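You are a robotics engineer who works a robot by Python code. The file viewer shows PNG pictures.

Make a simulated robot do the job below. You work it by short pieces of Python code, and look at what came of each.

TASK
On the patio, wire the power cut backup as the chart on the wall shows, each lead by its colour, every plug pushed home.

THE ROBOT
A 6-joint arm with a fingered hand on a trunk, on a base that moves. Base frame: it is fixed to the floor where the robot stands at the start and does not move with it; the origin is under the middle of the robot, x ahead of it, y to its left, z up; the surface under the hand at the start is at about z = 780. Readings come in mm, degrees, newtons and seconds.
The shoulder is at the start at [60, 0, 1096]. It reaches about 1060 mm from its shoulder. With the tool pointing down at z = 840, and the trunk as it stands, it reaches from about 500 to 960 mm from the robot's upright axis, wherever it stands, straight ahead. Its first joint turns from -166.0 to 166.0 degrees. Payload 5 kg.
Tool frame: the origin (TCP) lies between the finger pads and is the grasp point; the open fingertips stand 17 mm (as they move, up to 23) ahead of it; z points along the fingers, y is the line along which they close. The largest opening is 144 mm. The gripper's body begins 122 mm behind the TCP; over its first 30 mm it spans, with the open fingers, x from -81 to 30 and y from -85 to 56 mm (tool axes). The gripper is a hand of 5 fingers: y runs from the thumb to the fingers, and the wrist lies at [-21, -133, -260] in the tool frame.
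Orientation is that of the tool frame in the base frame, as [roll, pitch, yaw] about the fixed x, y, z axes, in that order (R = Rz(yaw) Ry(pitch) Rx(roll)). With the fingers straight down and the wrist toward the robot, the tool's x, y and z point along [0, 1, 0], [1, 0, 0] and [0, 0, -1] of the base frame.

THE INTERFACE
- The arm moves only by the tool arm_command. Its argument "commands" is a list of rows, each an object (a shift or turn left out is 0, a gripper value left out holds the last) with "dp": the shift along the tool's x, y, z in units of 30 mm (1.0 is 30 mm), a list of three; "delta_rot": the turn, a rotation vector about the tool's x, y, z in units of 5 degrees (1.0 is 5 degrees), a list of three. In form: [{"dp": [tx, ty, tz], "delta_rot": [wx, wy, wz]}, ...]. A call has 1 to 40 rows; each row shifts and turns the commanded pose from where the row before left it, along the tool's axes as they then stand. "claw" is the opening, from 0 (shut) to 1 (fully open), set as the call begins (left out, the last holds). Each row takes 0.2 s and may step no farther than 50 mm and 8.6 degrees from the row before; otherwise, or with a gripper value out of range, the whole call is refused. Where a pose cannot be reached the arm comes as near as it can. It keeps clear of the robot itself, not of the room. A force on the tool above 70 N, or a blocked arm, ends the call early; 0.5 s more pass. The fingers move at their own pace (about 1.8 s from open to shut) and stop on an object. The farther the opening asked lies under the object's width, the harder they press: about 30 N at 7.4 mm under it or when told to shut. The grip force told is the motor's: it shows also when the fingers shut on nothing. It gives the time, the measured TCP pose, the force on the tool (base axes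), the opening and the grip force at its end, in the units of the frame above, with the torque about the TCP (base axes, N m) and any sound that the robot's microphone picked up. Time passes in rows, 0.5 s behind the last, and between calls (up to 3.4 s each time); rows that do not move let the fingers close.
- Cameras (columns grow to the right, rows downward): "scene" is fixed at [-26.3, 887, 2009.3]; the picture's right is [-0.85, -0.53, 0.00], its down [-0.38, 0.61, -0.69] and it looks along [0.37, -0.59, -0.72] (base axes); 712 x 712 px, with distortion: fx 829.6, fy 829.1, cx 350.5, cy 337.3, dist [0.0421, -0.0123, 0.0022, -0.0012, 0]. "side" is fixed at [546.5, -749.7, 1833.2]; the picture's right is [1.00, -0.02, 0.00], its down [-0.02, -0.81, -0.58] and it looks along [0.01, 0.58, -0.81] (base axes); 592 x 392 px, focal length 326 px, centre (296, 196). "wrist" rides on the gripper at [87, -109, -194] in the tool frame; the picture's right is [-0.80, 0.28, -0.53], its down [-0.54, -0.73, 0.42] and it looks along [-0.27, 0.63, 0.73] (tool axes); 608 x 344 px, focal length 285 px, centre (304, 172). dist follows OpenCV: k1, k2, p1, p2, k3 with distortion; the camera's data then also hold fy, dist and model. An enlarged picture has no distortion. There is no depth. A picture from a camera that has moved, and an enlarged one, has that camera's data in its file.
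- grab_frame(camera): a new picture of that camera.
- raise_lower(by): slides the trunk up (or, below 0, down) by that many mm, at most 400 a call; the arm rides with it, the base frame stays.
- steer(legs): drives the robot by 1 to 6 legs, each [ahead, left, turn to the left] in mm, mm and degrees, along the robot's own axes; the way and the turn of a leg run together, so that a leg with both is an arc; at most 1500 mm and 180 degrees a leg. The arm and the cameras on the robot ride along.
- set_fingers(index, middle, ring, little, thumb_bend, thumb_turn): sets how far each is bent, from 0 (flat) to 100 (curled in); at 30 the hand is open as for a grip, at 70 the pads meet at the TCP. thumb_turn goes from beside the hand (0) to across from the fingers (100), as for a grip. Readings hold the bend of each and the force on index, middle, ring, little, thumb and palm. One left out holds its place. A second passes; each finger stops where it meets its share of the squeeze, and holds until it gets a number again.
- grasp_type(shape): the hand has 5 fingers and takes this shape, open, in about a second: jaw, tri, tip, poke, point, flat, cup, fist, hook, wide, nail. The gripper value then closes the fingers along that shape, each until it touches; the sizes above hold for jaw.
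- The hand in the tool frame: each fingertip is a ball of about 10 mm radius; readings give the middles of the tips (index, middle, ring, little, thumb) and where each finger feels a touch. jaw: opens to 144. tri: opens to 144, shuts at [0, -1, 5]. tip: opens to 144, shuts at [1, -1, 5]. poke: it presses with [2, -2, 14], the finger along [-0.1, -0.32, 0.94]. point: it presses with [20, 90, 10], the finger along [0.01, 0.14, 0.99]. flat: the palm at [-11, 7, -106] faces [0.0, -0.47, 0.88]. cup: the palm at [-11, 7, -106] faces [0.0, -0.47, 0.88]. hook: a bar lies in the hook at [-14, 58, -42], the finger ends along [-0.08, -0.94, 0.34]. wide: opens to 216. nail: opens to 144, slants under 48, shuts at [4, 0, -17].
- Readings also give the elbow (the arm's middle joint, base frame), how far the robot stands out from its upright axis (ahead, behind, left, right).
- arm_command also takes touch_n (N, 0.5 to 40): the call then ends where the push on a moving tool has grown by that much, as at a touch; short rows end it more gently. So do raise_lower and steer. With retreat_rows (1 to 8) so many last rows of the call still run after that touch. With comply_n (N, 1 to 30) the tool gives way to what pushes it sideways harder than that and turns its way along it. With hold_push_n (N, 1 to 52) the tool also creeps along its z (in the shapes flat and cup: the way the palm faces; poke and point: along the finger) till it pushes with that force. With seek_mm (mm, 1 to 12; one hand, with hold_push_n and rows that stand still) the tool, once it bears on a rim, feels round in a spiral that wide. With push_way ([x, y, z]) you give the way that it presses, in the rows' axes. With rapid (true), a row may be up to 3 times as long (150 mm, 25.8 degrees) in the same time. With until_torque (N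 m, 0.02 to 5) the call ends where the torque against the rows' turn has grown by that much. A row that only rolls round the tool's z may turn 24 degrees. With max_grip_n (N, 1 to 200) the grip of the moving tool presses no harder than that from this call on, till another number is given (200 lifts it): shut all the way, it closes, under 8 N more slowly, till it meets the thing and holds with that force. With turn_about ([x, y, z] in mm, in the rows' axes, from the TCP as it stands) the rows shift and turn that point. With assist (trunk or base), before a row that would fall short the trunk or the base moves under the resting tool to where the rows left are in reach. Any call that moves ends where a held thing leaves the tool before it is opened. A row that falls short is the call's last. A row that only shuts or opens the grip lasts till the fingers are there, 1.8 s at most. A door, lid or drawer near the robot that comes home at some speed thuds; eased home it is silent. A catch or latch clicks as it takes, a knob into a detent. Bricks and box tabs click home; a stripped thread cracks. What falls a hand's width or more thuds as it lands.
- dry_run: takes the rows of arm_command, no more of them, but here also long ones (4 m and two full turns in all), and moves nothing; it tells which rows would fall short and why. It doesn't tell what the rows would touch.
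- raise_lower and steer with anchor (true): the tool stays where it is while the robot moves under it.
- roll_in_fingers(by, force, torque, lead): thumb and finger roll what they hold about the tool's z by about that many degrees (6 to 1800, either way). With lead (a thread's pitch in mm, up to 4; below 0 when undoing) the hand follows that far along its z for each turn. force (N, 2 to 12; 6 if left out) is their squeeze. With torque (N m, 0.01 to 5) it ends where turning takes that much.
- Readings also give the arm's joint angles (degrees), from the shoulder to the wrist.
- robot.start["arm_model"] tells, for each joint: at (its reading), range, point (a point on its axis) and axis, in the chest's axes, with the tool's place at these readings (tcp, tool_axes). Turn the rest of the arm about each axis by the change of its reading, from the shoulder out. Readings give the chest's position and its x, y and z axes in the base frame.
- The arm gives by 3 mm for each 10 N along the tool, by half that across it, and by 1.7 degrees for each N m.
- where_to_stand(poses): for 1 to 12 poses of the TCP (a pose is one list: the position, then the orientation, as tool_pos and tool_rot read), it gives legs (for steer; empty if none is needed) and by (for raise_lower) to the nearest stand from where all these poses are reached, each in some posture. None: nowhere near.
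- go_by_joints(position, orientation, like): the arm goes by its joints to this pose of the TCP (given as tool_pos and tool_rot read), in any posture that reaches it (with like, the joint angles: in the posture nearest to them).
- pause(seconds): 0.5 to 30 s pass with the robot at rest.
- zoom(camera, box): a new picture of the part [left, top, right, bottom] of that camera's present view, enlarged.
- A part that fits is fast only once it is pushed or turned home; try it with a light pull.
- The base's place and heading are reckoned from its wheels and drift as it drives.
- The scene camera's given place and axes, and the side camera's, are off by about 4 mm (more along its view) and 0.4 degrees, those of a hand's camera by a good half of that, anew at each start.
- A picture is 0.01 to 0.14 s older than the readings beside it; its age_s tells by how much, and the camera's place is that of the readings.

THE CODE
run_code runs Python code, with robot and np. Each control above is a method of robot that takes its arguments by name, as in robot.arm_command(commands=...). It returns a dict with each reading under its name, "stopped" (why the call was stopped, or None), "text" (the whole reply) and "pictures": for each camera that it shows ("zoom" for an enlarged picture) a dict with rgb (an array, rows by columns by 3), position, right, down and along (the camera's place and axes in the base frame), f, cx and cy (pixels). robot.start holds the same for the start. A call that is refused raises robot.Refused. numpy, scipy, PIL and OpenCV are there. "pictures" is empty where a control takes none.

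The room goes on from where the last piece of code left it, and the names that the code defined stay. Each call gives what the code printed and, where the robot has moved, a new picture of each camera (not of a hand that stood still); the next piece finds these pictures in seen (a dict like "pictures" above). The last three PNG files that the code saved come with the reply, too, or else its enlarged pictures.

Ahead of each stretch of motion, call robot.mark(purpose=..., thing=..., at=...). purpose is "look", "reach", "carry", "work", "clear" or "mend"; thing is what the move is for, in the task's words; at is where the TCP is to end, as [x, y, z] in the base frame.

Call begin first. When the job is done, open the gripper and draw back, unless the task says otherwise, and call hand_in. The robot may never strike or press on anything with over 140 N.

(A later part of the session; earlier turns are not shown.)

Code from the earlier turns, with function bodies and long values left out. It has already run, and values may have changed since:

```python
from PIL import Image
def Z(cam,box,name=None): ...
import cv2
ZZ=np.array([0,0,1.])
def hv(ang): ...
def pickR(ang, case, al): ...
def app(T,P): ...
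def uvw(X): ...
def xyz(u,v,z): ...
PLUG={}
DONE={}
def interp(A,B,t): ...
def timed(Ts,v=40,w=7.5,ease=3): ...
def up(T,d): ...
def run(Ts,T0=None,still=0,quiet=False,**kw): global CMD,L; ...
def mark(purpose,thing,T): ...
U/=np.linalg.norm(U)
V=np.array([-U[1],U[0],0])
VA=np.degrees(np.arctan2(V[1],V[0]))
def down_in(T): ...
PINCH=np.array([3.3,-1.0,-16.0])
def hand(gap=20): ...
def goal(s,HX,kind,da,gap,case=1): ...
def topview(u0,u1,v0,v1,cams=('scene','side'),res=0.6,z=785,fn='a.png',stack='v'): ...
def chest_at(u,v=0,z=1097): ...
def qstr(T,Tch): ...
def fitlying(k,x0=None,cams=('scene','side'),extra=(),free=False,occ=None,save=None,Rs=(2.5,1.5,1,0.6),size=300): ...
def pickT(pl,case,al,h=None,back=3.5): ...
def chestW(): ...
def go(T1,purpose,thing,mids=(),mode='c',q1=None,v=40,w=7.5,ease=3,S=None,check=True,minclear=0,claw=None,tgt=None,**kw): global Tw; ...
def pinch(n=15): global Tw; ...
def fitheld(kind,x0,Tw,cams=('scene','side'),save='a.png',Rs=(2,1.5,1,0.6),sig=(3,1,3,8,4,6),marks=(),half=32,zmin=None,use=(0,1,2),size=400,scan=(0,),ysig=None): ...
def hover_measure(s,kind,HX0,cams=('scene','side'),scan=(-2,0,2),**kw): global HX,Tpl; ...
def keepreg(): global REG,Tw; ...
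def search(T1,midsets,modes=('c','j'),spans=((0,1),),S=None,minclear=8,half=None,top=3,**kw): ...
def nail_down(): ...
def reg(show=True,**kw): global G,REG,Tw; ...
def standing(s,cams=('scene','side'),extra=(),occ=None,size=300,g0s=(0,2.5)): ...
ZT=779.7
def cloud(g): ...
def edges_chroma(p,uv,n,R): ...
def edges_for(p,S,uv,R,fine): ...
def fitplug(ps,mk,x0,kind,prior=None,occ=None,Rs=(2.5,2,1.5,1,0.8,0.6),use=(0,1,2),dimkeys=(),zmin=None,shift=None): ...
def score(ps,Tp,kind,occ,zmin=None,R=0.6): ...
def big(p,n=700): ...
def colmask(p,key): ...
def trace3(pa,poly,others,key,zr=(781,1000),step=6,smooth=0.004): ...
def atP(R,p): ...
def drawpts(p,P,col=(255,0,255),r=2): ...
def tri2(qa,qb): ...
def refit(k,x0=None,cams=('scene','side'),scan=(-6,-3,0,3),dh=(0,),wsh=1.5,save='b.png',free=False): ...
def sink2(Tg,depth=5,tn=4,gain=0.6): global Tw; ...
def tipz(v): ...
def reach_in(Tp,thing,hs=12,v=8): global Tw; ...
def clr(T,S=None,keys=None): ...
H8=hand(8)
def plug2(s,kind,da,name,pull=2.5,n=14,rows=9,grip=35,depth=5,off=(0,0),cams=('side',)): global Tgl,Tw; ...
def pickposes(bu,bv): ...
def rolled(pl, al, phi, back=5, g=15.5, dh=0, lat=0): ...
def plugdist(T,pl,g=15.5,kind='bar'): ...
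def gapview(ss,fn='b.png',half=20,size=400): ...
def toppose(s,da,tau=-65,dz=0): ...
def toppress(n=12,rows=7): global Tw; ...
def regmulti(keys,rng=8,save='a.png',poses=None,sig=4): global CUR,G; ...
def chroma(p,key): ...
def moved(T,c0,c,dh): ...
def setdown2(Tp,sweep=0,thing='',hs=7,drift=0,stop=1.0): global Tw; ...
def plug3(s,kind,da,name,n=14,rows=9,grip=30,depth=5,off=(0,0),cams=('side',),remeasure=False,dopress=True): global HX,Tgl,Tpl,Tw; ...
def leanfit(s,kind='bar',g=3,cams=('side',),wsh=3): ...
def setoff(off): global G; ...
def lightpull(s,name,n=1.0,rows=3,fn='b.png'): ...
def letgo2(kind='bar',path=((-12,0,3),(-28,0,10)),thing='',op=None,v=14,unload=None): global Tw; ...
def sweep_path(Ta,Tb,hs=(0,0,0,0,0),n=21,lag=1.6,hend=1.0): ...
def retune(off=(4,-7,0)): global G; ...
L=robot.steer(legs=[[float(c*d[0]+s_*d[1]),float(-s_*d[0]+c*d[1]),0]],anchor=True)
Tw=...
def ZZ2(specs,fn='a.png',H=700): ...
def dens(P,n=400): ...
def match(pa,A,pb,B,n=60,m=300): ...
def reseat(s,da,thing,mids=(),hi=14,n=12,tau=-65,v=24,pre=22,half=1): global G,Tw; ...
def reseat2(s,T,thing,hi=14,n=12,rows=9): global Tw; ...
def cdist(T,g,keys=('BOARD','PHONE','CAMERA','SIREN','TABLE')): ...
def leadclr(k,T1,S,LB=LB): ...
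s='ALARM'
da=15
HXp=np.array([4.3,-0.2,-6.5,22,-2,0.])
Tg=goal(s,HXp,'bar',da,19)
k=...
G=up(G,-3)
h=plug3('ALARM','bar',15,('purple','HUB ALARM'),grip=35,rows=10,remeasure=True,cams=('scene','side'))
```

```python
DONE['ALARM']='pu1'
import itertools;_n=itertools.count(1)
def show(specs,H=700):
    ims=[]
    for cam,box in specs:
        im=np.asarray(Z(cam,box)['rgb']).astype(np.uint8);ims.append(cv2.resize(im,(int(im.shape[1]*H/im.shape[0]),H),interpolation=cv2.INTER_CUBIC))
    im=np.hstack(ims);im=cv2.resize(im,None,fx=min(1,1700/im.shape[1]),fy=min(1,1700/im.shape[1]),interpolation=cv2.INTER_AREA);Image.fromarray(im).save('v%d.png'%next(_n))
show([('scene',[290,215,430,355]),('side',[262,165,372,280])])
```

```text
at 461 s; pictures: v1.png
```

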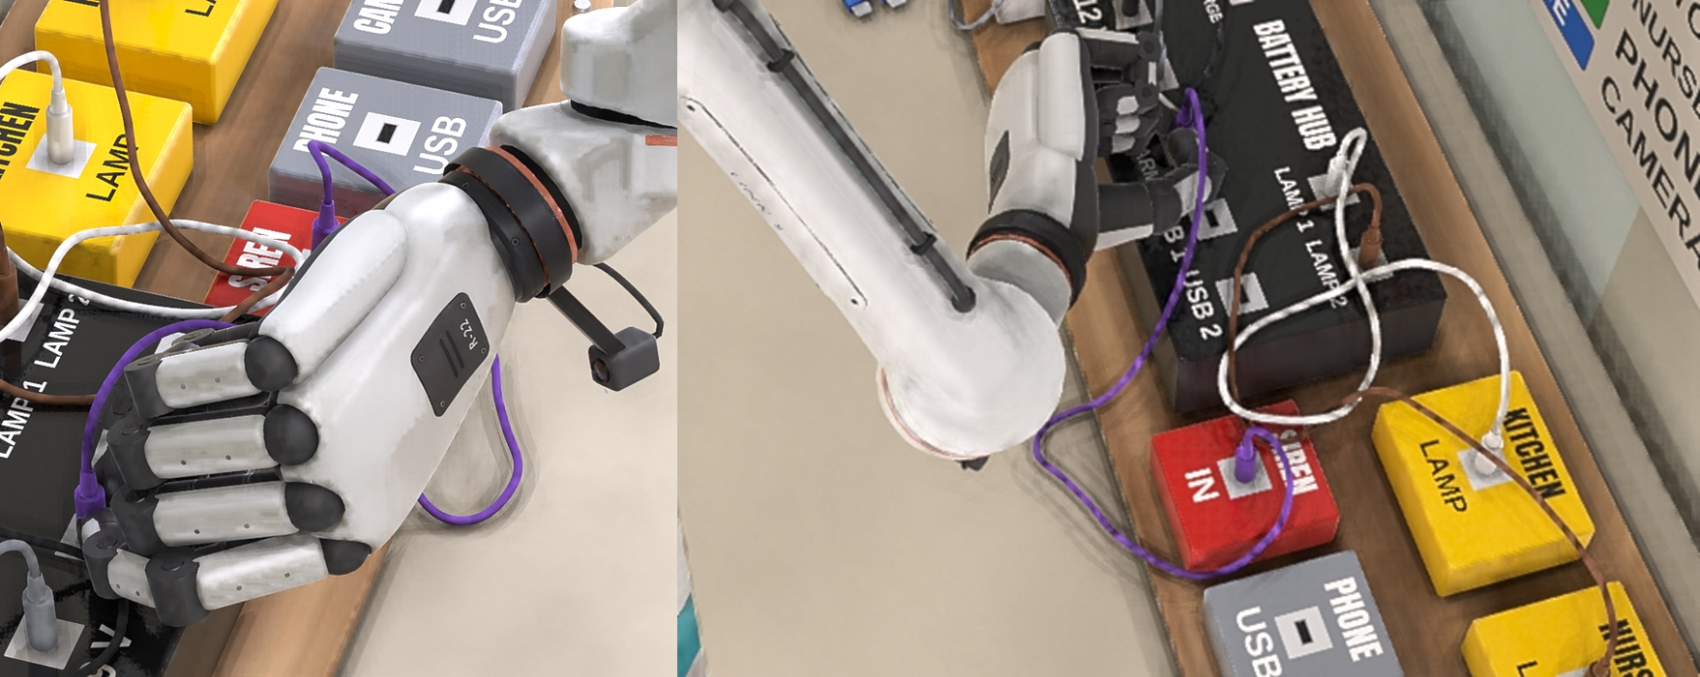

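```python
letgo2('bar',path=((-14,0,2),(-40,6,8),(-75,20,35)),thing='purple plug in HUB ALARM',op=15)
reg();gapview(['ALARM','9V']);CUR=None;standing('ALARM');standing('SIREN')
topview(-470,0,270,800,res=0.6,z=783,fn='t1.png',stack='h')
```

```text
t463.3 pinch[557.  -52.5 907.8] psi/tau[119.8 -69. ] F[-0.4, -0.4, -0.1] Tq[0.02, -0.04, -0.03] gap15.9 grip0.1 ff[0.0, 0.1, 0.0, 0.1, 0.1] tips[[4.7, 17.3, -16.6], [3.4, -18.7, -17.7]] q[  36   41  107  -79 -102  -12] err[-1.   9.7 -0. ] [-0.1  0.2  0.3]  {"joints allow a turn about the tool's z of": [230.0, -100.0]}
pnp [ 0.77  0.54  1.49 -0.15  0.07 -0.08] sd [0.36 0.22 0.07] PANEL:0.9 W_LINK:0.7 W_POW:0.8 12V:0.7 9V:0.6 ALARM:0.9 USB1:0.9 F_POW:0.7 F_LINK:0.7 
ALARM gap 0.3 lean [-0.9 -0.2] [(68, 0.93), (62, 0.85)]
SIREN gap 0.4 lean [ 1.3 -2.7] [(74, 1.0), (46, 1.0)]
at 463 s; pictures: scene, wrist, side, b.png, t1.png
```

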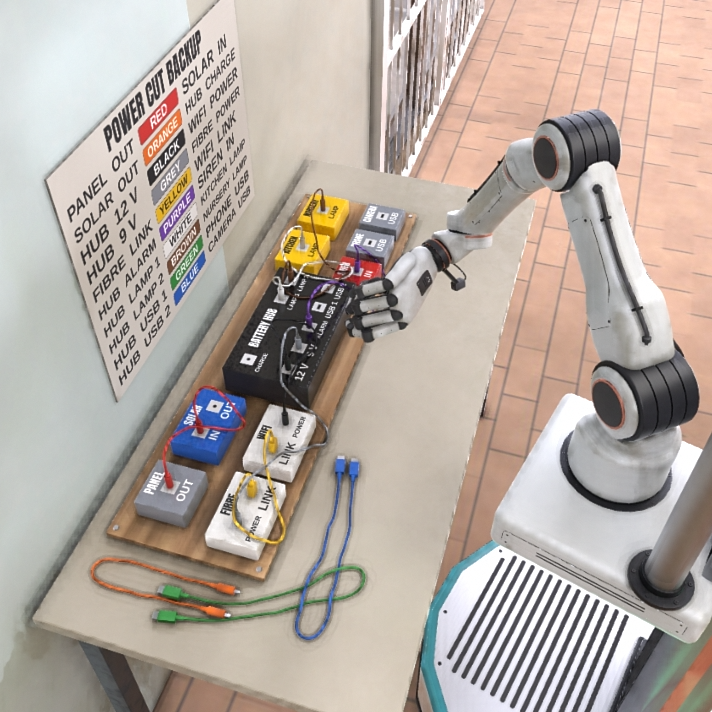

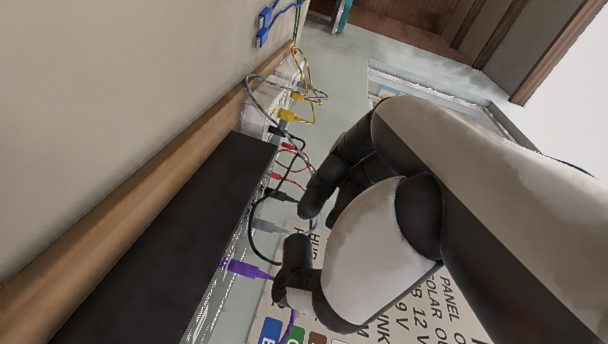

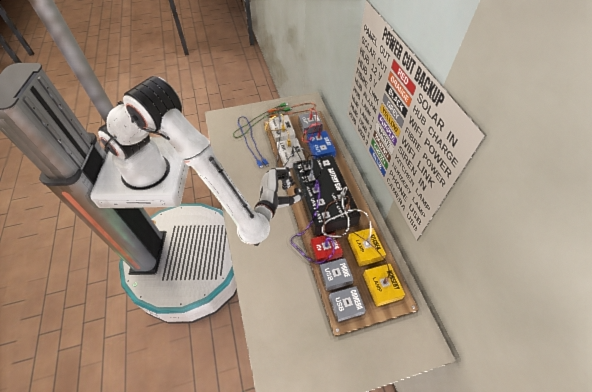

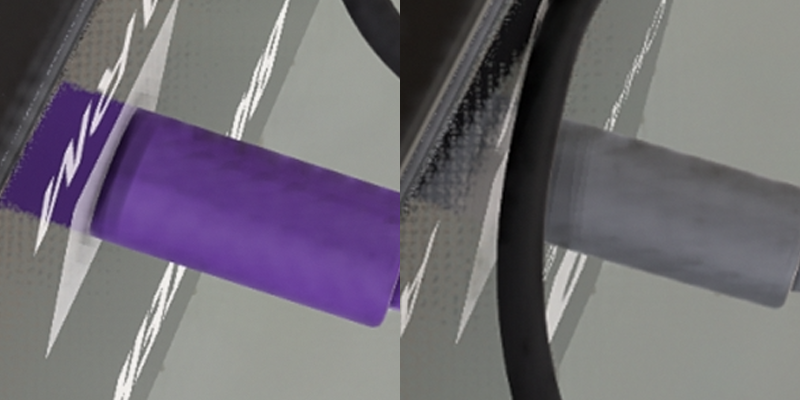

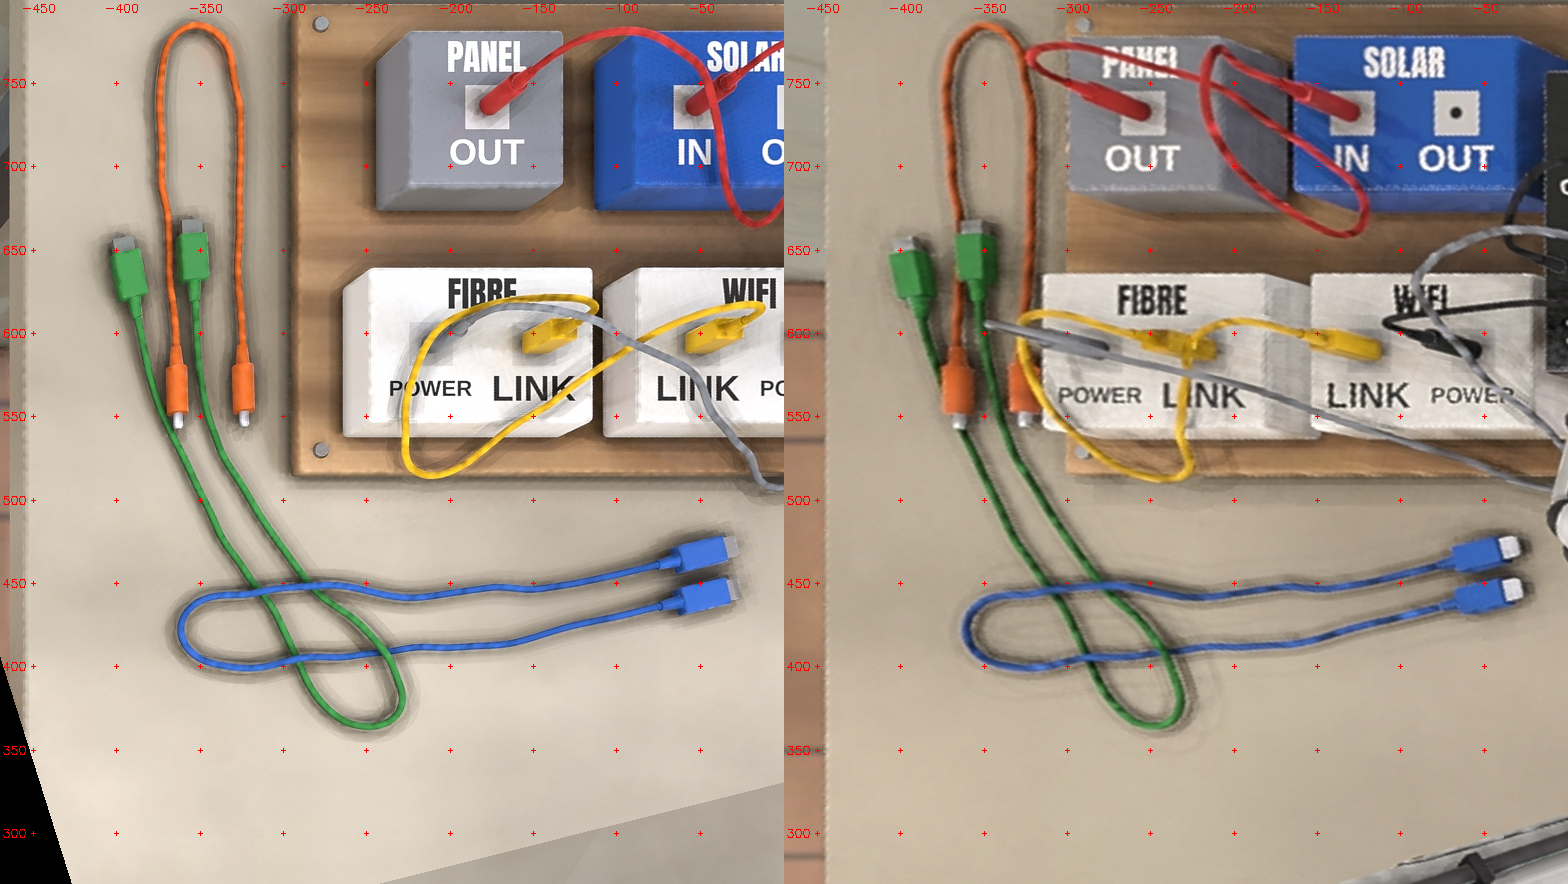

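```python
ims=[]
for k_ in('gr1','gr2','or1','or2'):
    CUR=k_[:2];x_,im=fitlying(k_,size=220);PLUG[k_]=x_[:4];ims.append(im)
Image.fromarray(np.hstack(ims)).save('v%d.png'%next(_n))
show([('scene',[280,550,380,650]),('scene',[140,560,250,640])])
```

```text
gr1 [533.58 505.31 782.55  16.46   0.14   0.01] uv [-354.87  643.51  782.55] ang 92 [(171, 0.33), (161, 0.76)]
gr2 [515.75 540.07 782.64  25.82   0.03   0.01] uv [-393.    634.99  782.64] ang 101 [(177, 0.88), (159, 0.98)]
or1 [ 466.75  456.97  784.26 -163.87   -0.01    0.  ] uv [-324.9   566.67  784.26] ang -88 [(140, 0.98), (141, 0.84)]
or2 [ 455.9   495.14  784.23 -163.74   -0.12    0.  ] uv [-364.58  565.77  784.23] ang -88 [(141, 0.85), (140, 0.88)]
at 463 s; pictures: v2.png, v3.png
```

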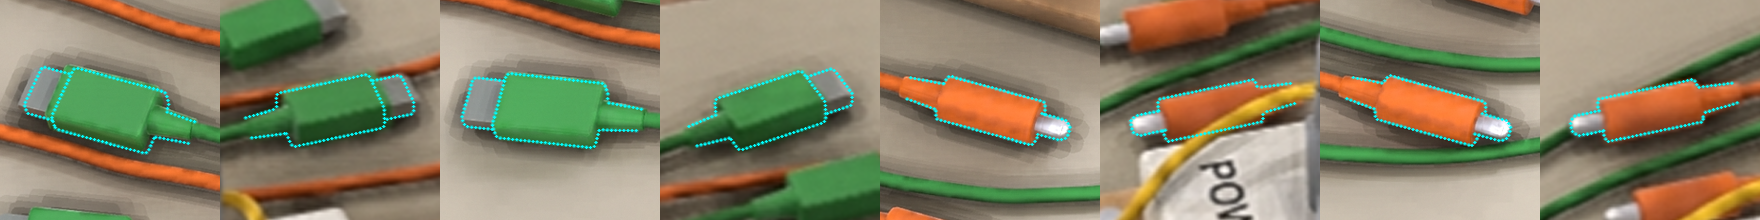

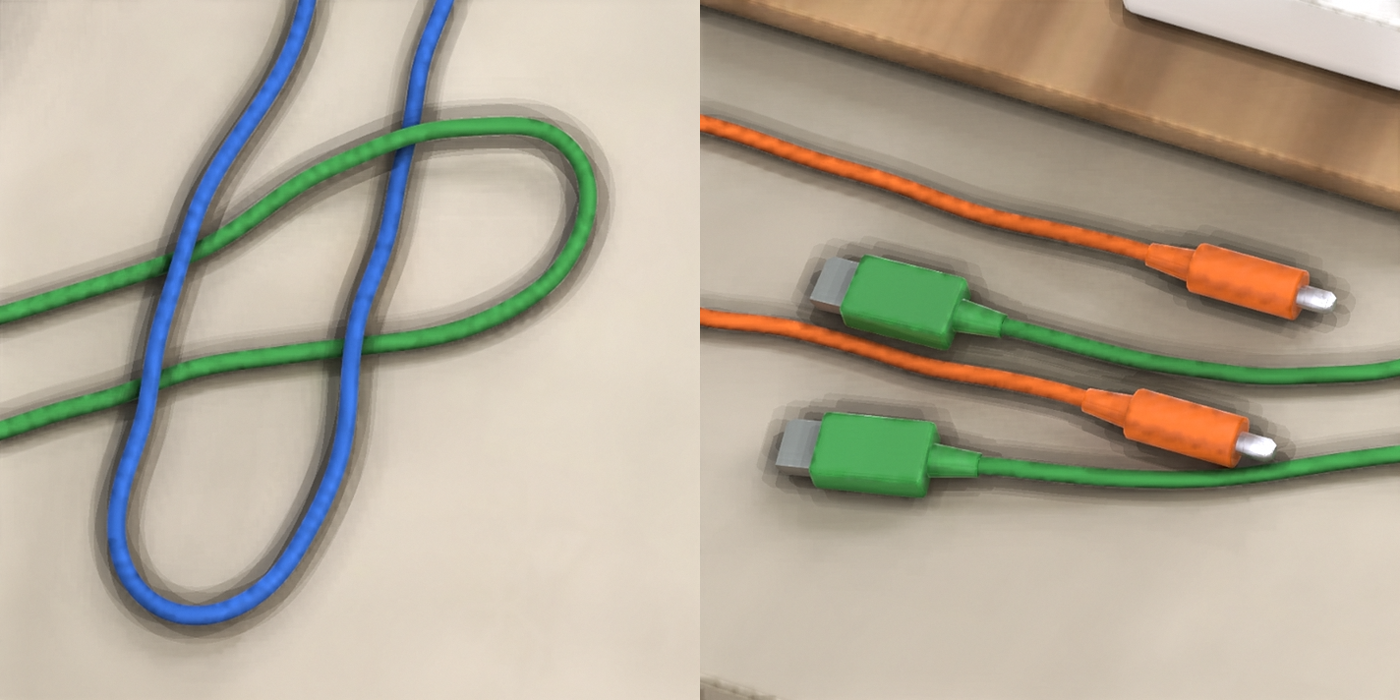

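```python
def stranddist(T,poly,g,z=None,r=1.9):
    Q=app(T,cloud(g));Q=Q[Q[:,2]<ZT+25];D=dens(np.array(poly,float),80);P=D[:,:1]*U+D[:,1:]*V+ZZ*(ZT+r if z is None else z)
    from scipy.spatial import cKDTree
    return round(float(cKDTree(Q).query(P)[0].min()-r),1) if len(Q) else 99
PLUG['gr1']=np.r_[xyz(-356,642,783.5),90+VA-90]
g2=PLUG['gr2'].copy();o2s=[(-365,594),(-366.5,620),(-370,650),(-373,690)];g1s=[(-353,613),(-351,580),(-348,550),(-338,520)]
res=[]
for al in(20,23,26):
  for phi in(0,-4,-7):
    for yaw in(0,-8,8):
      for lat in(0,-2):
        p2=g2.copy();p2[3]+=yaw;T=rolled(p2,al,phi,back=4,g=21,lat=lat)
        d=[plugdist(T,g2,21,'usb'),plugdist(T,PLUG['gr1'],21,'usb'),plugdist(T,PLUG['or2'],21,'bar'),stranddist(T,o2s,21),plugdist(T,PLUG['or1'],21,'bar')]
        res.append((min(d),al,phi,yaw,lat,d))
res.sort(reverse=True)
for r in res[:14]: print(r)
T=rolled(g2,23,-7,back=4,g=21);print(qstr(T,chestW()),clr(T,hand(21)),uvw(app(T,np.array([[3,12.5,-6.3],[3,-13,-6.3]]))))
```

```text
(np.float64(2.0), 23, -7, 8, -2, [np.float64(3.7), np.float64(2.0), np.float64(2.1), 2.3, np.float64(11.8)])
(np.float64(1.8), 26, -7, 0, -2, [np.float64(4.7), np.float64(2.1), np.float64(1.8), 2.7, np.float64(14.8)])
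(np.float64(1.8), 20, -7, 8, -2, [np.float64(3.7), np.float64(1.8), np.float64(6.0), 2.2, np.float64(15.1)])
(np.float64(1.7), 23, -7, 0, -2, [np.float64(4.7), np.float64(1.7), np.float64(4.9), 2.4, np.float64(16.7)])
(np.float64(1.6), 23, -7, -8, -2, [np.float64(4.4), np.float64(1.6), np.float64(3.4), 2.6, np.float64(21.7)])
(np.float64(1.5), 26, -7, 0, 0, [np.float64(2.7), np.float64(1.5), np.float64(2.9), 2.2, np.float64(13.4)])
(np.float64(1.5), 20, -7, 0, -2, [np.float64(4.7), np.float64(1.5), np.float64(8.4), 2.3, np.float64(19.0)])
(np.float64(1.5), 20, -7, -8, -2, [np.float64(4.3), np.float64(1.5), np.float64(7.3), 2.5, np.float64(23.1)])
(np.float64(1.2), 23, -7, 8, 0, [np.float64(1.8), np.float64(1.2), np.float64(1.4), 1.8, np.float64(10.5)])
(np.float64(1.1), 23, -7, 0, 0, [np.float64(2.7), np.float64(1.1), np.float64(5.7), 1.9, np.float64(15.4)])
(np.float64(1.1), 23, -7, -8, 0, [np.float64(2.4), np.float64(1.1), np.float64(3.2), 2.1, np.float64(20.6)])
(np.float64(1.0), 20, -7, 8, 0, [np.float64(1.7), np.float64(1.0), np.float64(5.4), 1.8, np.float64(13.9)])
(np.float64(1.0), 20, -7, 0, 0, [np.float64(2.7), np.float64(1.0), np.float64(9.1), 1.8, np.float64(17.7)])
(np.float64(0.9), 20, -7, -8, 0, [np.float64(2.4), np.float64(0.9), np.float64(7.2), 2.0, np.float64(22.0)])
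[-63, 66, 61, -76, 89, 130] / [-63, 66, 61, 157, -89, 3] self117 arm167 [(-1.2, 'TABLE'), (40.2, 'BOARD'), (51.5, 'FIBRE'), (73.2, 'PANEL')] [[-378.68  637.35  785.03]
 [-403.51  632.41  781.92]]
at 463 s; pictures: none, as the robot has not moved
```

```python
HXu=np.array([4,0,-8,23,0,0.])
for b in [(-25,-35),(80,-35),(150,-35),(200,-35),(250,-35),(200,-100)]:
    print(b)
    for s_ in('USB1','USB2','PHONE','CAMERA'): print('   ',s_,qstr(goal(s_,HXu,'usb',0,0),chest_at(*b)))
for s_ in('USB1','USB2','PHONE','CAMERA'): print(s_,clr(goal(s_,HXu,'usb',0,-9),hand(13)))
for (u_,v_,z_),ang_,tau in [((-480,540,825),130,20),((-560,400,825),175,15),((-540,300,825),200,10),((-400,290,835),235,5),((-150,360,850),270,0),((100,350,850),280,0),((350,230,850),300,0),((620,170,850),310,0)]:
    print((u_,v_),ang_,qstr(atP(pickR(ang_+VA-90,1,tau),xyz(u_,v_,z_)),chestW()))
print(L['stands out'])
```

```text
(-25, -35)
    USB1 [33, 45, 101, 57, 87, 115] / [33, 45, 101, -72, -87, -15] self117 arm168
    USB2 [37, 50, 92, 51, 91, 118] / [37, 50, 92, -75, -91, -9] self114 arm168
    PHONE [48, 78, 40, 32, 112, 127] / [48, 78, 40, -75, -112, 20] self93 arm138
    CAMERA none
(80, -35)
    USB1 [24, 38, 115, 69, 81, 109] / [24, 38, 115, -65, -81, -25] self123 arm168
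    USB2 [29, 42, 108, 62, 84, 112] / [29, 41, 108, -69, -84, -19] self120 arm168
    PHONE [44, 61, 75, 41, 99, 118] / [44, 61, 75, -78, -99, -1] self105 arm138
    CAMERA [48, 77, 43, 32, 111, 127] / [48, 77, 43, -76, -111, 19] self94 arm138
(150, -35)
    USB1 [17, 35, 123, 79, 78, 106] / [17, 35, 123, -57, -78, -30] self127 arm168
    USB2 [23, 37, 117, 71, 80, 109] / [23, 37, 117, -63, -80, -26] self124 arm168
    PHONE [40, 53, 90, 48, 93, 114] / [40, 53, 90, -77, -93, -10] self111 arm138
    CAMERA [45, 64, 67, 39, 102, 120] / [45, 64, 67, -78, -102, 4] self102 arm138
(200, -35)
    USB1 [11, 33, 127, 86, 76, 103] / [11, 33, 127, -51, -76, -34] self129 arm168
    USB2 [18, 35, 122, 78, 78, 106] / [18, 35, 122, -58, -78, -30] self126 arm168
    PHONE [37, 49, 99, 53, 90, 111] / [37, 49, 99, -74, -90, -16] self114 arm138
    CAMERA [43, 58, 80, 43, 97, 117] / [43, 58, 80, -78, -97, -4] self107 arm138
(250, -35)
    USB1 [4, 31, 130, 95, 74, 101] / [4, 31, 130, -44, -74, -37] self130 arm168
    USB2 [12, 33, 126, 85, 76, 104] / [12, 33, 126, -52, -76, -34] self128 arm168
    PHONE [34, 46, 107, 58, 87, 108] / [34, 46, 107, -72, -87, -21] self117 arm138
    CAMERA [40, 53, 90, 48, 93, 114] / [40, 53, 90, -77, -93, -10] self111 arm138
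(200, -100)
    USB1 [7, 38, 116, 88, 72, 110] / [7, 38, 116, -52, -72, -30] self133 arm168
    USB2 [13, 40, 112, 80, 75, 113] / [13, 40, 112, -58, -75, -25] self130 arm168
    PHONE [32, 54, 89, 56, 87, 118] / [32, 54, 89, -73, -87, -11] self118 arm138
    CAMERA [38, 63, 69, 46, 95, 124] / [38, 63, 69, -76, -95, 2] self110 arm138
USB1 [(4.2, 'HUB'), (4.8, 'plug ALARM'), (8.4, 'relief ALARM'), (49.7, 'plug 9V')]
USB2 [(4.2, 'HUB'), (33.9, 'relief SIREN'), (38.0, 'plug SIREN'), (39.1, 'SIREN')]
PHONE [(4.3, 'PHONE'), (9.5, 'CAMERA'), (10.8, 'SIREN'), (31.5, 'TABLE')]
CAMERA [(4.3, 'CAMERA'), (10.9, 'PHONE'), (31.5, 'TABLE'), (38.3, 'BOARD')]
(-480, 540) 130 [-70, 48, 85, -71, 63, 131] / [-70, 48, 85, 143, -63, -15] self143 arm219
(-560, 400) 175 [-78, 37, 104, -81, 36, 126] / [-78, 37, 104, 117, -36, -36] self148 arm223
(-540, 300) 200 [-83, 29, 119, -96, 24, 129] / [-82, 29, 119, 96, -24, -39] self142 arm234
(-400, 290) 235 [-63, 14, 139, 138, 15, -149] / [-63, 14, 139, -34, -15, 39] self119 arm243
(-150, 360) 270 [-16, 13, 136, 43, 53, -149] / [-16, 13, 136, -108, -53, 59] self88 arm251
(100, 350) 280 [17, 22, 122, 8, 77, -174]x / [17, 22, 122, -129, -77, 50] self88 arm237
(350, 230) 300 [43, 35, 102, -28, 97, 152] / [43, 35, 102, -149, -97, 31] self112 arm261
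(620, 170) 310 [56, 73, 33, -68, 141, 104] / [56, 72, 33, -138, -141, 34] self62 arm261
[636.0, 319.0, 319.0, 366.0]
at 463 s; pictures: none, as the robot has not moved
```

```python
Ta=rolled(g2,24,-7,back=4,g=21,lat=-1.5);Th=up(Ta,24)
LB={'hubL':np.array([[-60,490,780],[330,650,950]]),'left':np.array([[-250,510,780],[-20,620,905]]),'red':np.array([[-220,650,780],[-40,760,930]])}
k=search(Th,[[xyz(50,430,940),xyz(-300,480,930)],[xyz(0,420,960),xyz(-330,500,940)]],modes=('j',),S=hand(21),minclear=8,lift=(0,0,0),pre=(0,0,25),half=1);print(k);leadclr(k,Th,hand(21),LB)
```

```text
6247 mids 0 j  {'ok': True, 'q': [-63, 63, 62, -77, 90, 130], 'marg': -5, 'jump': 5, 'clear': (29.2, 'TABLE', (1, -54, -33)), 'arm': 178, 'selfc': 100, 'rot': 202, 'jt': 703, 'mid': (74.8, 'TABLE')}
6299 mids 1 j  {'ok': True, 'q': [-63, 63, 62, -77, 90, 130], 'marg': -7, 'jump': 5, 'clear': (29.2, 'TABLE', (1, -54, -33)), 'arm': 178, 'selfc': 90, 'rot': 200, 'jt': 719, 'mid': (78.5, 'TABLE')}
199,524,905 ψ119 τ-68 e2 | 124,456,930 ψ97 τ-48 e12 | 39,429,939 ψ75 τ-30 e9 | -92,441,938 ψ55 τ-15 e5 | -222,462,934 ψ30 τ-7 e2 | -326,497,923 ψ-6 τ0 e6 | -381,596,877 ψ-45 τ15 e9 | -393,630,816 ψ-64 τ24 e7
None
Traceback (most recent call last):
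  File "code251", line 3, in <module>
    k=search(Th,[[xyz(50,430,940),xyz(-300,480,930)],[xyz(0,420,960),xyz(-330,500,940)]],modes=('j',),S=hand(21),minclear=8,lift=(0,0,0),pre=(0,0,25),half=1);print(k);leadclr(k,Th,hand(21),LB)
                                                                                                                                                                       ~~~~~~~^^^^^^^^^^^^^^^^^^
  File "code235", line 3, in leadclr
    kk={a:b for a,b in k.items() if a!='q1'};Ts,ok=plan(Tw,L['joint angles'],T1,k['q1'],Tch=chestW(),n=40,**kk)
                       ^^^^^^^
AttributeError: 'NoneType' object has no attribute 'items'
at 463 s; pictures: none, as the robot has not moved
```

```python
k=search(Th,[[xyz(60,500,985),xyz(-280,540,975)],[xyz(80,480,960),xyz(-100,490,965),xyz(-330,540,930)],[xyz(60,520,1000),xyz(-280,560,990)]],modes=('j',),S=hand(21),minclear=8,lift=(0,0,0),pre=(0,0,25),half=1);print(k)
if k: leadclr(k,Th,hand(21),LB)
```

```text
1090 mids 2 j  {'ok': True, 'q': [-63, 63, 62, -77, 90, 130], 'marg': 8, 'jump': 4, 'clear': (29.2, 'TABLE', (1, -54, -33)), 'arm': 178, 'selfc': 100, 'rot': 197, 'jt': 664, 'mid': (81.0, 'FIBRE')}
1101 mids 0 j  {'ok': True, 'q': [-63, 63, 62, -77, 90, 130], 'marg': 5, 'jump': 4, 'clear': (29.2, 'TABLE', (1, -54, -33)), 'arm': 178, 'selfc': 100, 'rot': 198, 'jt': 673, 'mid': (79.8, 'FIBRE')}
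1120 mids 1 j  {'ok': True, 'q': [-63, 63, 62, -77, 90, 130], 'marg': 2, 'jump': 5, 'clear': (29.2, 'TABLE', (1, -54, -33)), 'arm': 178, 'selfc': 100, 'rot': 199, 'jt': 682, 'mid': (64.7, 'TABLE')}
199,524,905 ψ119 τ-68 e2 | 129,519,974 ψ103 τ-54 e6 | 43,520,999 ψ82 τ-39 e9 | -88,531,998 ψ54 τ-19 e11 | -212,546,994 ψ25 τ-5 e10 | -312,572,976 ψ-13 τ7 e9 | -377,617,892 ψ-47 τ17 e8 | -393,630,816 ψ-64 τ24 e7
{'mids': [array([ 518.38,   72.7 , 1000.  ]), array([471.58, 411.84, 990.  ])], 'mode': 'j', 'q1': array([-63.38,  63.03,   0.  ,  62.47, -76.54,  89.9 , 130.3 ]), 'lift': (0, 0, 0), 'pre': (0, 0, 25)}
hubL [-53, -28, -3, 18, 32, 36, 35, 34, 33, 45, 89, 121, 142, 161, 181, 205, 226, 246, 261, 261]
left [158, 136, 120, 112, 104, 96, 89, 80, 79, 78, 76, 75, 73, 80, 80, 63, 54, 69, 73, 72]
red [233, 212, 192, 174, 158, 141, 126, 118, 111, 102, 94, 86, 86, 91, 91, 86, 90, 97, 102, 102]
at 463 s; pictures: none, as the robot has not moved
```

```python
go(Th,'reach','green lead, outer plug',S=hand(21),v=38,w=7.5,ease=4,tgt=Ta,claw=21,**k)
retune((3,-8,0));reg(rng=10);CUR='gr';regmulti(['gr2','gr1'],rng=8);x_=refit('gr2',cams=('scene','side'),scan=(-2,0,2))
```

```text
30 {'ok': True, 'q': [-63, 63, 62, -77, 90, 130], 'marg': 8, 'jump': 3, 'clear': (29.2, 'TABLE', (1, -54, -33)), 'arm': 178, 'selfc': 100, 'rot': 197, 'jt': 663, 'mid': (72.1, 'TABLE')}
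t470.6 pinch[505.3 548.3 819.4] psi/tau[-63.5  24.1] F[0.8, 1.1, -0.7] Tq[-0.02, 0.02, 0.01] gap19.6 grip0.0 ff[0.0, 0.0, 0.0, 0.0, 0.0] tips[[3.3, 20.5, -16.3], [3.2, -21.8, -17.3]] q[-63  63  63 -77  90 130] err[-6.2  8.6  3. ] [-0.1  0.1  0.7]  {"joints allow a turn about the tool's z of": [90.0, -110.0]}
pnp [4.78 2.13 0.33 0.13 0.22 0.15] sd [0.41 0.43 0.45] PANEL:0.8 SOL_IN:0.9 SOL_OUT:0.7 CHARGE:1.0 12V:0.7 9V:0.5 
gr2 [ 0.2 -0.2] [(97, 0.87)]; gr1 [2.6 1.6] [(127, 0.57)]; 
regmulti [ 0.02 -0.24  0.14 -0.   -0.   -0.  ] res [ 0. -0.] offset [ 7.8  -6.11  0.46]
gr2 [515.19 538.71 782.76  25.81  -0.13  -0.  ] uv [-391.83  634.11  782.76] ang 101 [(28, 0.54), (109, 0.83), (105, 0.78)] [[0.0, 0.0], [0.0, -0.0], [-1.4, 0.5]]
at 471 s; pictures: scene, wrist, side, a.png, b.png
```

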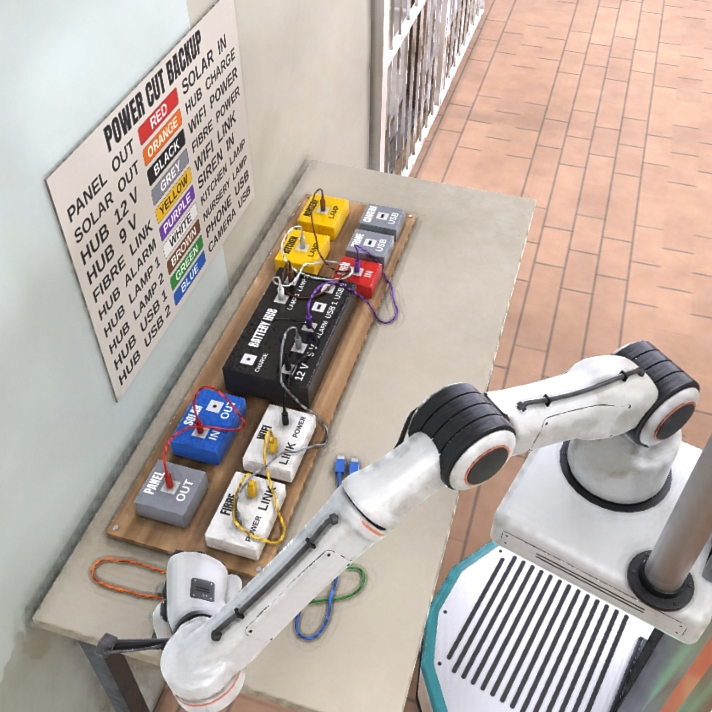

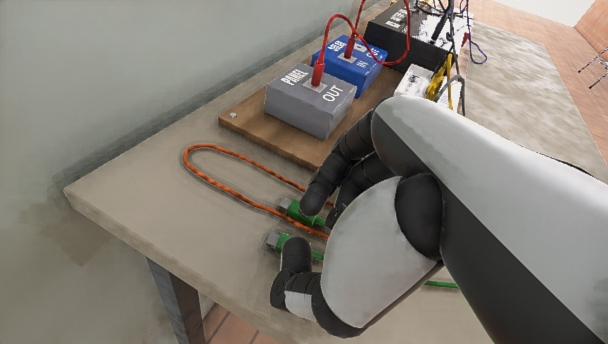

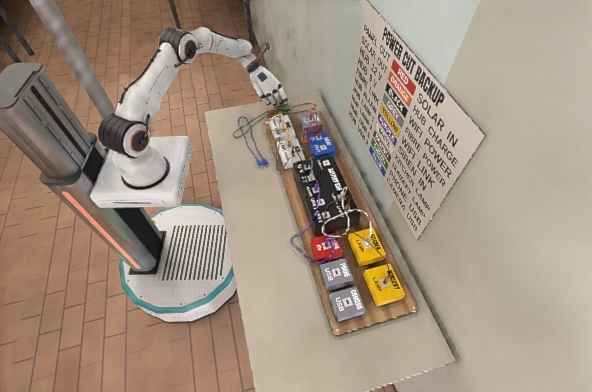

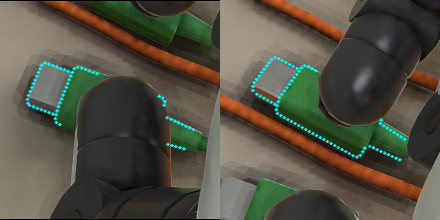

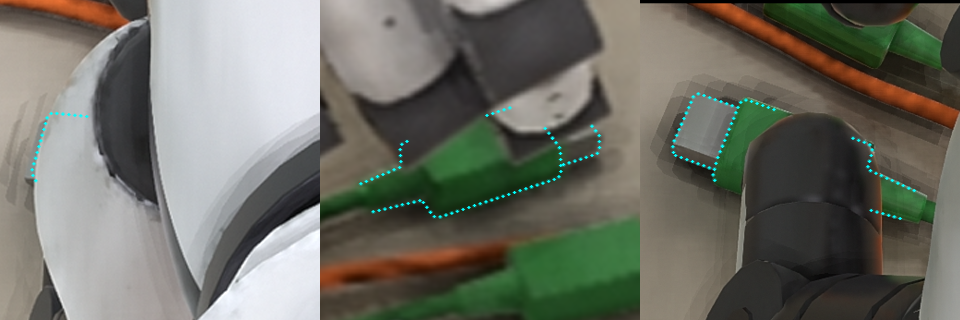

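```python
Ta=rolled(g2,24,-7,back=4,g=20,lat=-1.2);y=Ta[:3,1].copy();y[2]=0;y/=np.linalg.norm(y)
p2=g2.copy();p2[:3]-=16*y;Tb=pickT(p2,1,24,back=4)
P_=sweep_path(up(Ta,1.0),Tb,lag=1.3)
print([min(plugdist(T,PLUG['gr1'],20,'usb'),plugdist(T,PLUG['or2'],20,'bar'),stranddist(T,o2s,20)) for T in P_[::3]],[round(app(T,cloud(20))[:,2].min()-ZT,1) for T in P_[::3]])
Ts=[interp(Tw,up(Ta,13),t) for t in np.linspace(0,1,4)]+[up(Ta,6)]+P_;Tt=timed(Ts,v=5,w=3,ease=2);mark('reach','green lead, outer plug',Tb)
run(Tt,T0=Tw,quiet=True);Tw=Tt[-1];print('set: F',L['force'],L.get('touch'),L['stopped'] or '')
if not nail_down()[0] and not nail_down()[1]: run([Tw]*3,T0=Tw,hold_push_n=3,push_way=down_in(Tw),quiet=True)
keepreg();print('down',app(Tw,PINCH)[2]-app(Tb,PINCH)[2],L['force'],L.get('touch'),nail_down());reg()
HX,Tpl=fitheld('usb',[3.5,3,-7.5,24,0,0],Tw,scan=(-4,0,4),cams=('side',),sig=(3,3,3,3,12,3))
```

```text
[np.float64(2.4), np.float64(3.0), np.float64(2.9), np.float64(1.9), np.float64(1.0), np.float64(-0.0), np.float64(-1.6)] [np.float64(0.5), np.float64(0.7), np.float64(1.0), np.float64(1.2), np.float64(1.2), np.float64(1.1), np.float64(0.8)]
set: F [1.5, -0.8, 4.3] [[-4.0, 45.7, -23.6], None, None, None, None] 
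down 3.232101172636021 [1.5, -0.8, 4.3] [[-4.0, 45.7, -23.6], None, None, None, None] (False, True)
pnp [ 0.57 -0.84 -0.59 -0.11 -0.07 -0.01] sd [0.3  0.22 0.29] PANEL:0.8 SOL_IN:0.8 W_LINK:0.3 W_POW:0.4 
held [ 1.96  3.63 -7.86 24.77 -6.92 -1.79] back 1.6 [(150, 0.89)] [[0.0, -0.0], [0.0, 0.0]]
at 473 s; pictures: scene, wrist, side, a.png
```

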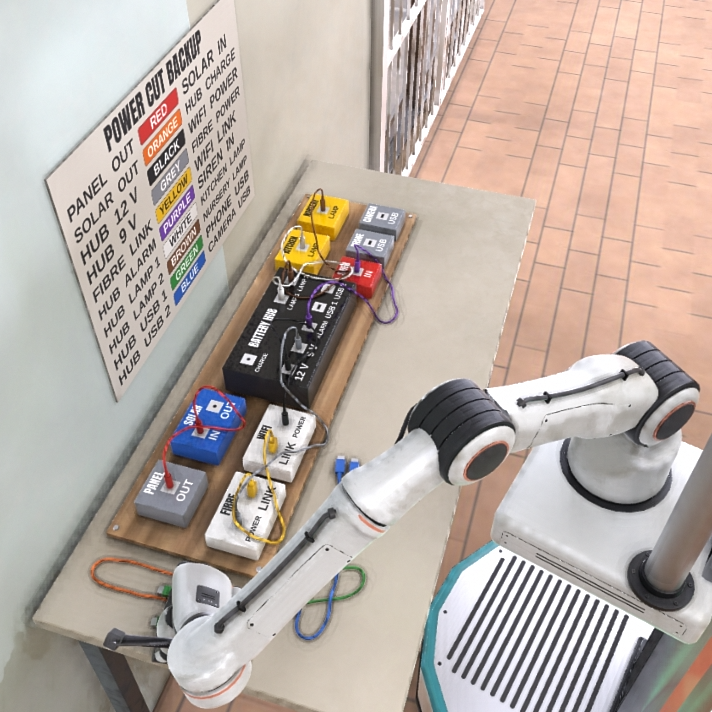

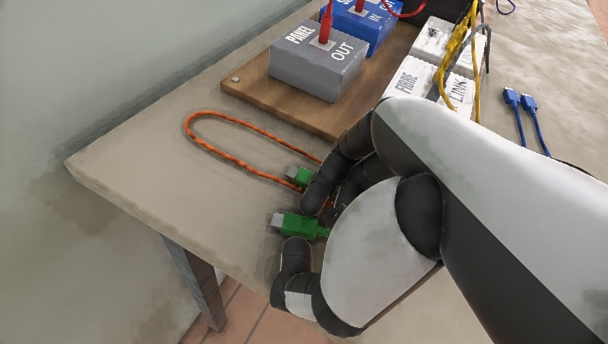

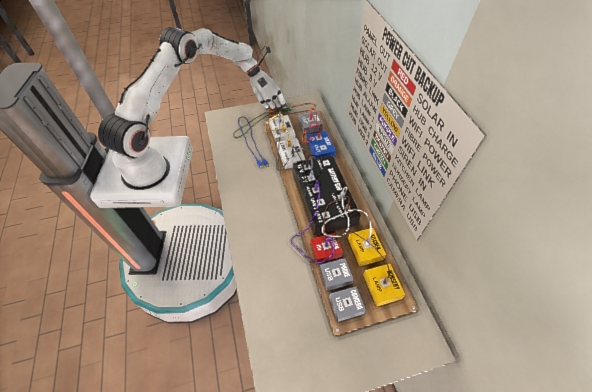

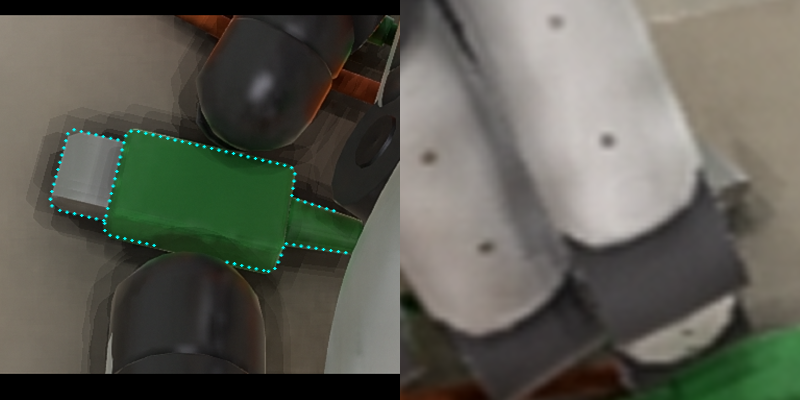

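```python
a=hv(g2[3]);Tb2=up(Tb,-9*y-2.5*a);print(plugdist(Tb2,PLUG['gr1'],20,'usb'))
Ts=[Tw,up(Tw,1.0-2*y),up(Tb2,3+1.5*y),up(Tb2,1.0)];Tt=timed(Ts,v=3.5,w=3,ease=1.5);run(Tt,T0=Tw,quiet=True);Tw=Tt[-1];print('set: F',L['force'],L.get('touch'))
if not nail_down()[0] and not nail_down()[1]: run([Tw]*3,T0=Tw,hold_push_n=3,push_way=down_in(Tw),quiet=True)
keepreg();print('down',app(Tw,PINCH)[2]-app(Tb,PINCH)[2],L['force'],L.get('touch'),nail_down());reg()
HX,Tpl=fitheld('usb',[3.5,3,-7.5,24,-6,0],Tw,scan=(-3,0,3),cams=('side',),sig=(3,3,3,3,12,3))
```

```text
0.6
set: F [-0.5, -0.6, 0.7] [None, None, [-47.7, 39.3, -40.6], None, None]
down -0.41626418488533545 [-0.5, -0.6, 0.7] [None, None, [-47.7, 39.3, -40.6], None, None] (False, True)
pnp [-0.93  1.49  0.18 -0.    0.06  0.12] sd [0.14 0.14 0.22] PANEL:0.8 F_LINK:0.6 W_LINK:0.2 W_POW:0.5 
held [  3.71   1.22 -10.14  23.68 -14.63  -1.35] back 2.1 [(129, 0.89)] [[-0.0, -0.0], [0.0, 0.0]]
at 475 s; pictures: scene, wrist, side, a.png
```

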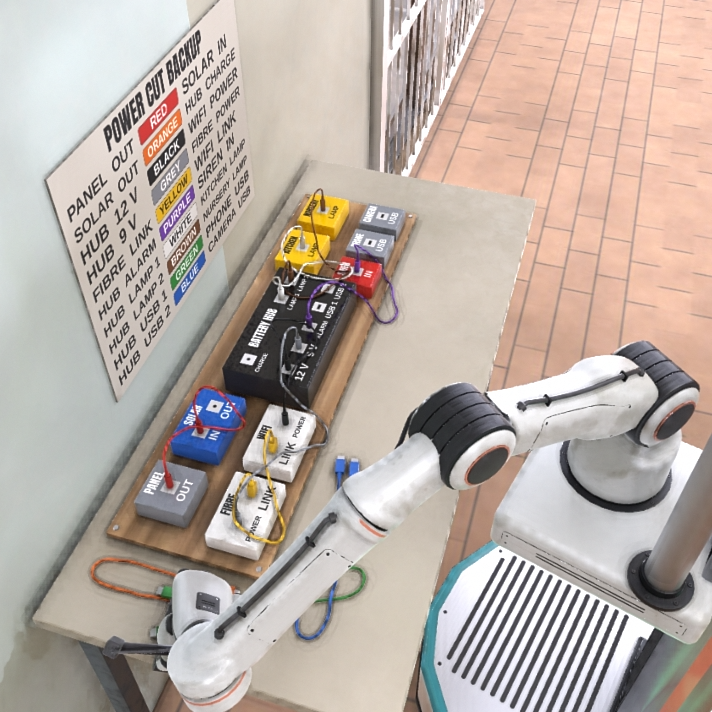

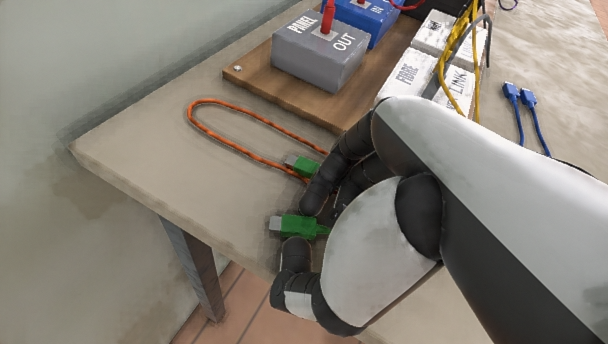

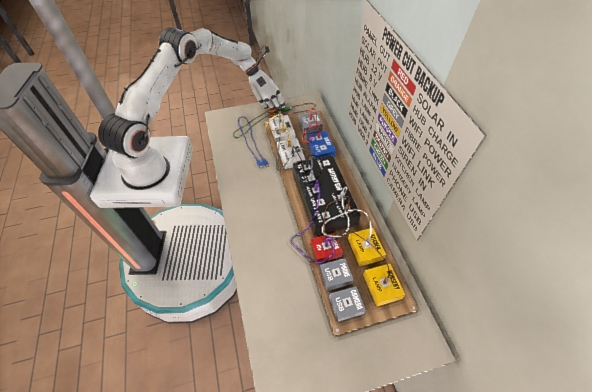

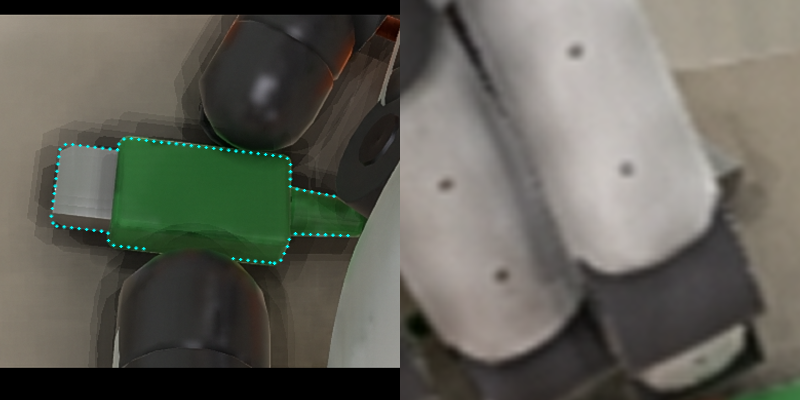

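```python
run([Tw]*3,T0=Tw,hold_push_n=3,push_way=down_in(Tw),quiet=True);keepreg();print('down',app(Tw,PINCH)[2]-app(Tb,PINCH)[2],L['force'],L.get('touch'),nail_down())
if nail_down()[0]:
    pinch(18);HX,Tpl=fitheld('usb',[4,-0.6,-8,24,-4,0],Tw,scan=(-3,0,3),cams=('side',),sig=(3,1,3,4,6,6))
```

```text
down -0.6662811438741301 [0.4, 0.3, 2.2] [[-2.8, 15.0, -7.1], None, [-48.5, 39.0, -40.0], None, [-2.5, -14.3, -7.1]] (True, True)
t477.0 pinch[491.7 567.7 790.3] psi/tau[-63.6  24. ] F[-1.0, -0.8, 3.8] Tq[0.0, -0.03, 0.01] gap11.8 grip12.1 ff[6.5, 0.0, 0.0, 0.1, 7.4] tips[[5.4, 14.8, -15.7], [4.1, -16.9, -18.6]] q[-63  63  64 -69  81 136] err[-6.5  8.1  0.3] [ 0.1 -0.1  0.3]  {'mean force': [-0.02, -0.1, 2.6], 'touch': [[2.5, 8.1, -13.9], None, None, None, [3.3, -8.8, -14.5]], "joints allow a turn about the tool's z of": [90.0, -100.0]}
held [  3.3   -1.11 -10.77  23.11  -8.13  -1.77] back 2.0 [(106, 0.87)] [[-0.0, 0.0], [0.0, 0.0]]
at 477 s; pictures: scene, wrist, side, a.png
```

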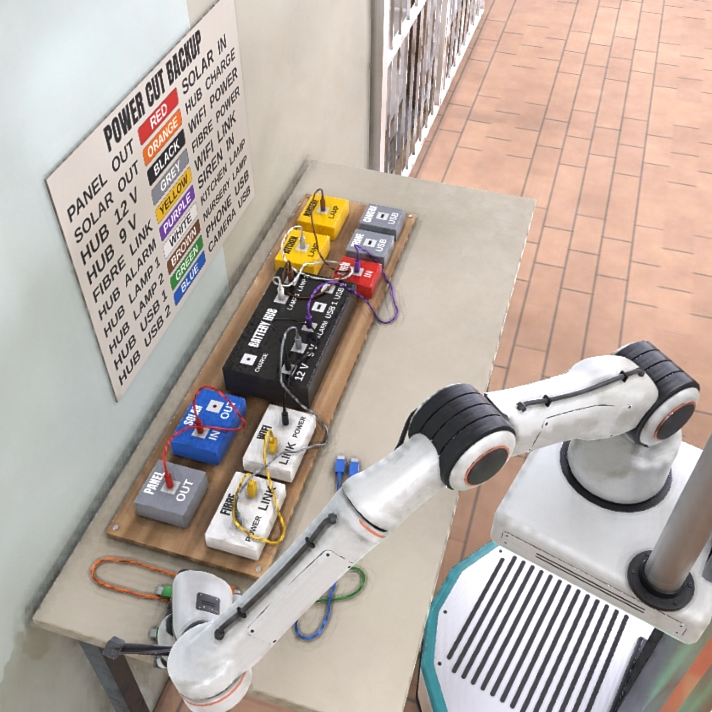

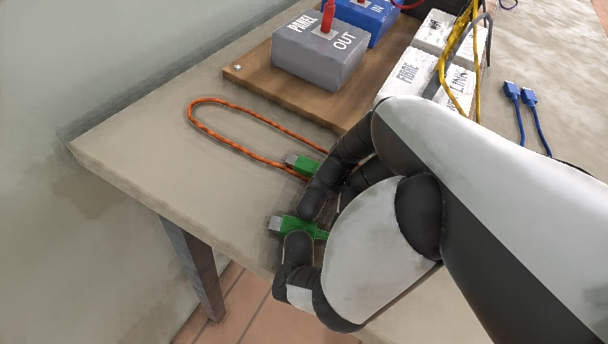

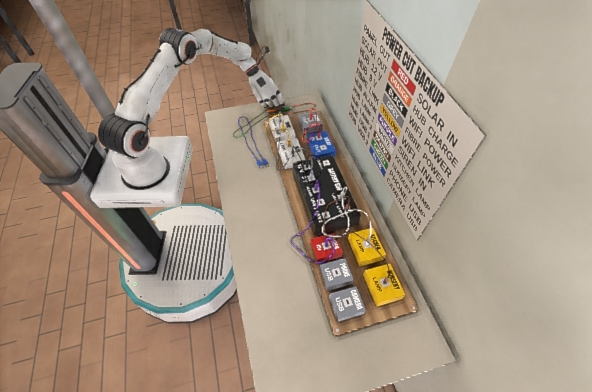

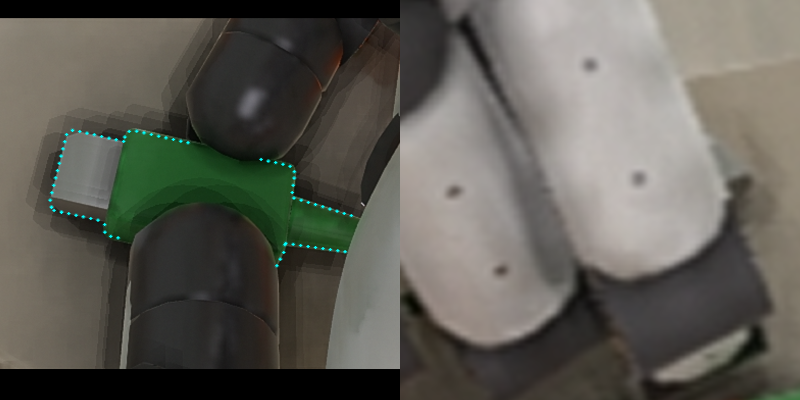

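```python
T1=atP(pickR(195+VA-90,1,12),xyz(-548,315,824))
k=search(T1,[[xyz(-455,585,820),xyz(-520,505,823),xyz(-560,410,824)]],modes=('j',),S=hand(13),minclear=-2,lift=(0,0,14),pre=(0,0,0),half=1)
if k: go(T1,'carry','green plug: draw its lead out from under the blue loop',S=hand(13),minclear=-2,v=24,w=6.5,ease=3,**k)
keepreg();topview(-600,0,240,700,res=0.7,z=783,fn='t2.png',stack='h')
```

```text
5369 mids 0 j  {'ok': True, 'q': [-82, 31, 117, -96, 26, 133], 'marg': 30, 'jump': 1, 'clear': (-2.3, 'TABLE', (3, 14, -15)), 'arm': 179, 'selfc': 126, 'rot': 94, 'jt': 190, 'mid': (34.2, 'TABLE')}
-417,622,789 ψ-63 τ23 e0 | -427,612,812 ψ-59 τ23 e0 | -464,574,820 ψ-45 τ22 e2 | -505,528,822 ψ-27 τ20 e4 | -531,481,823 ψ-11 τ18 e5 | -555,425,823 ψ5 τ15 e4 | -562,374,824 ψ18 τ14 e2 | -548,315,824 ψ29 τ12 e0
at 477 s; pictures: t2.png
```

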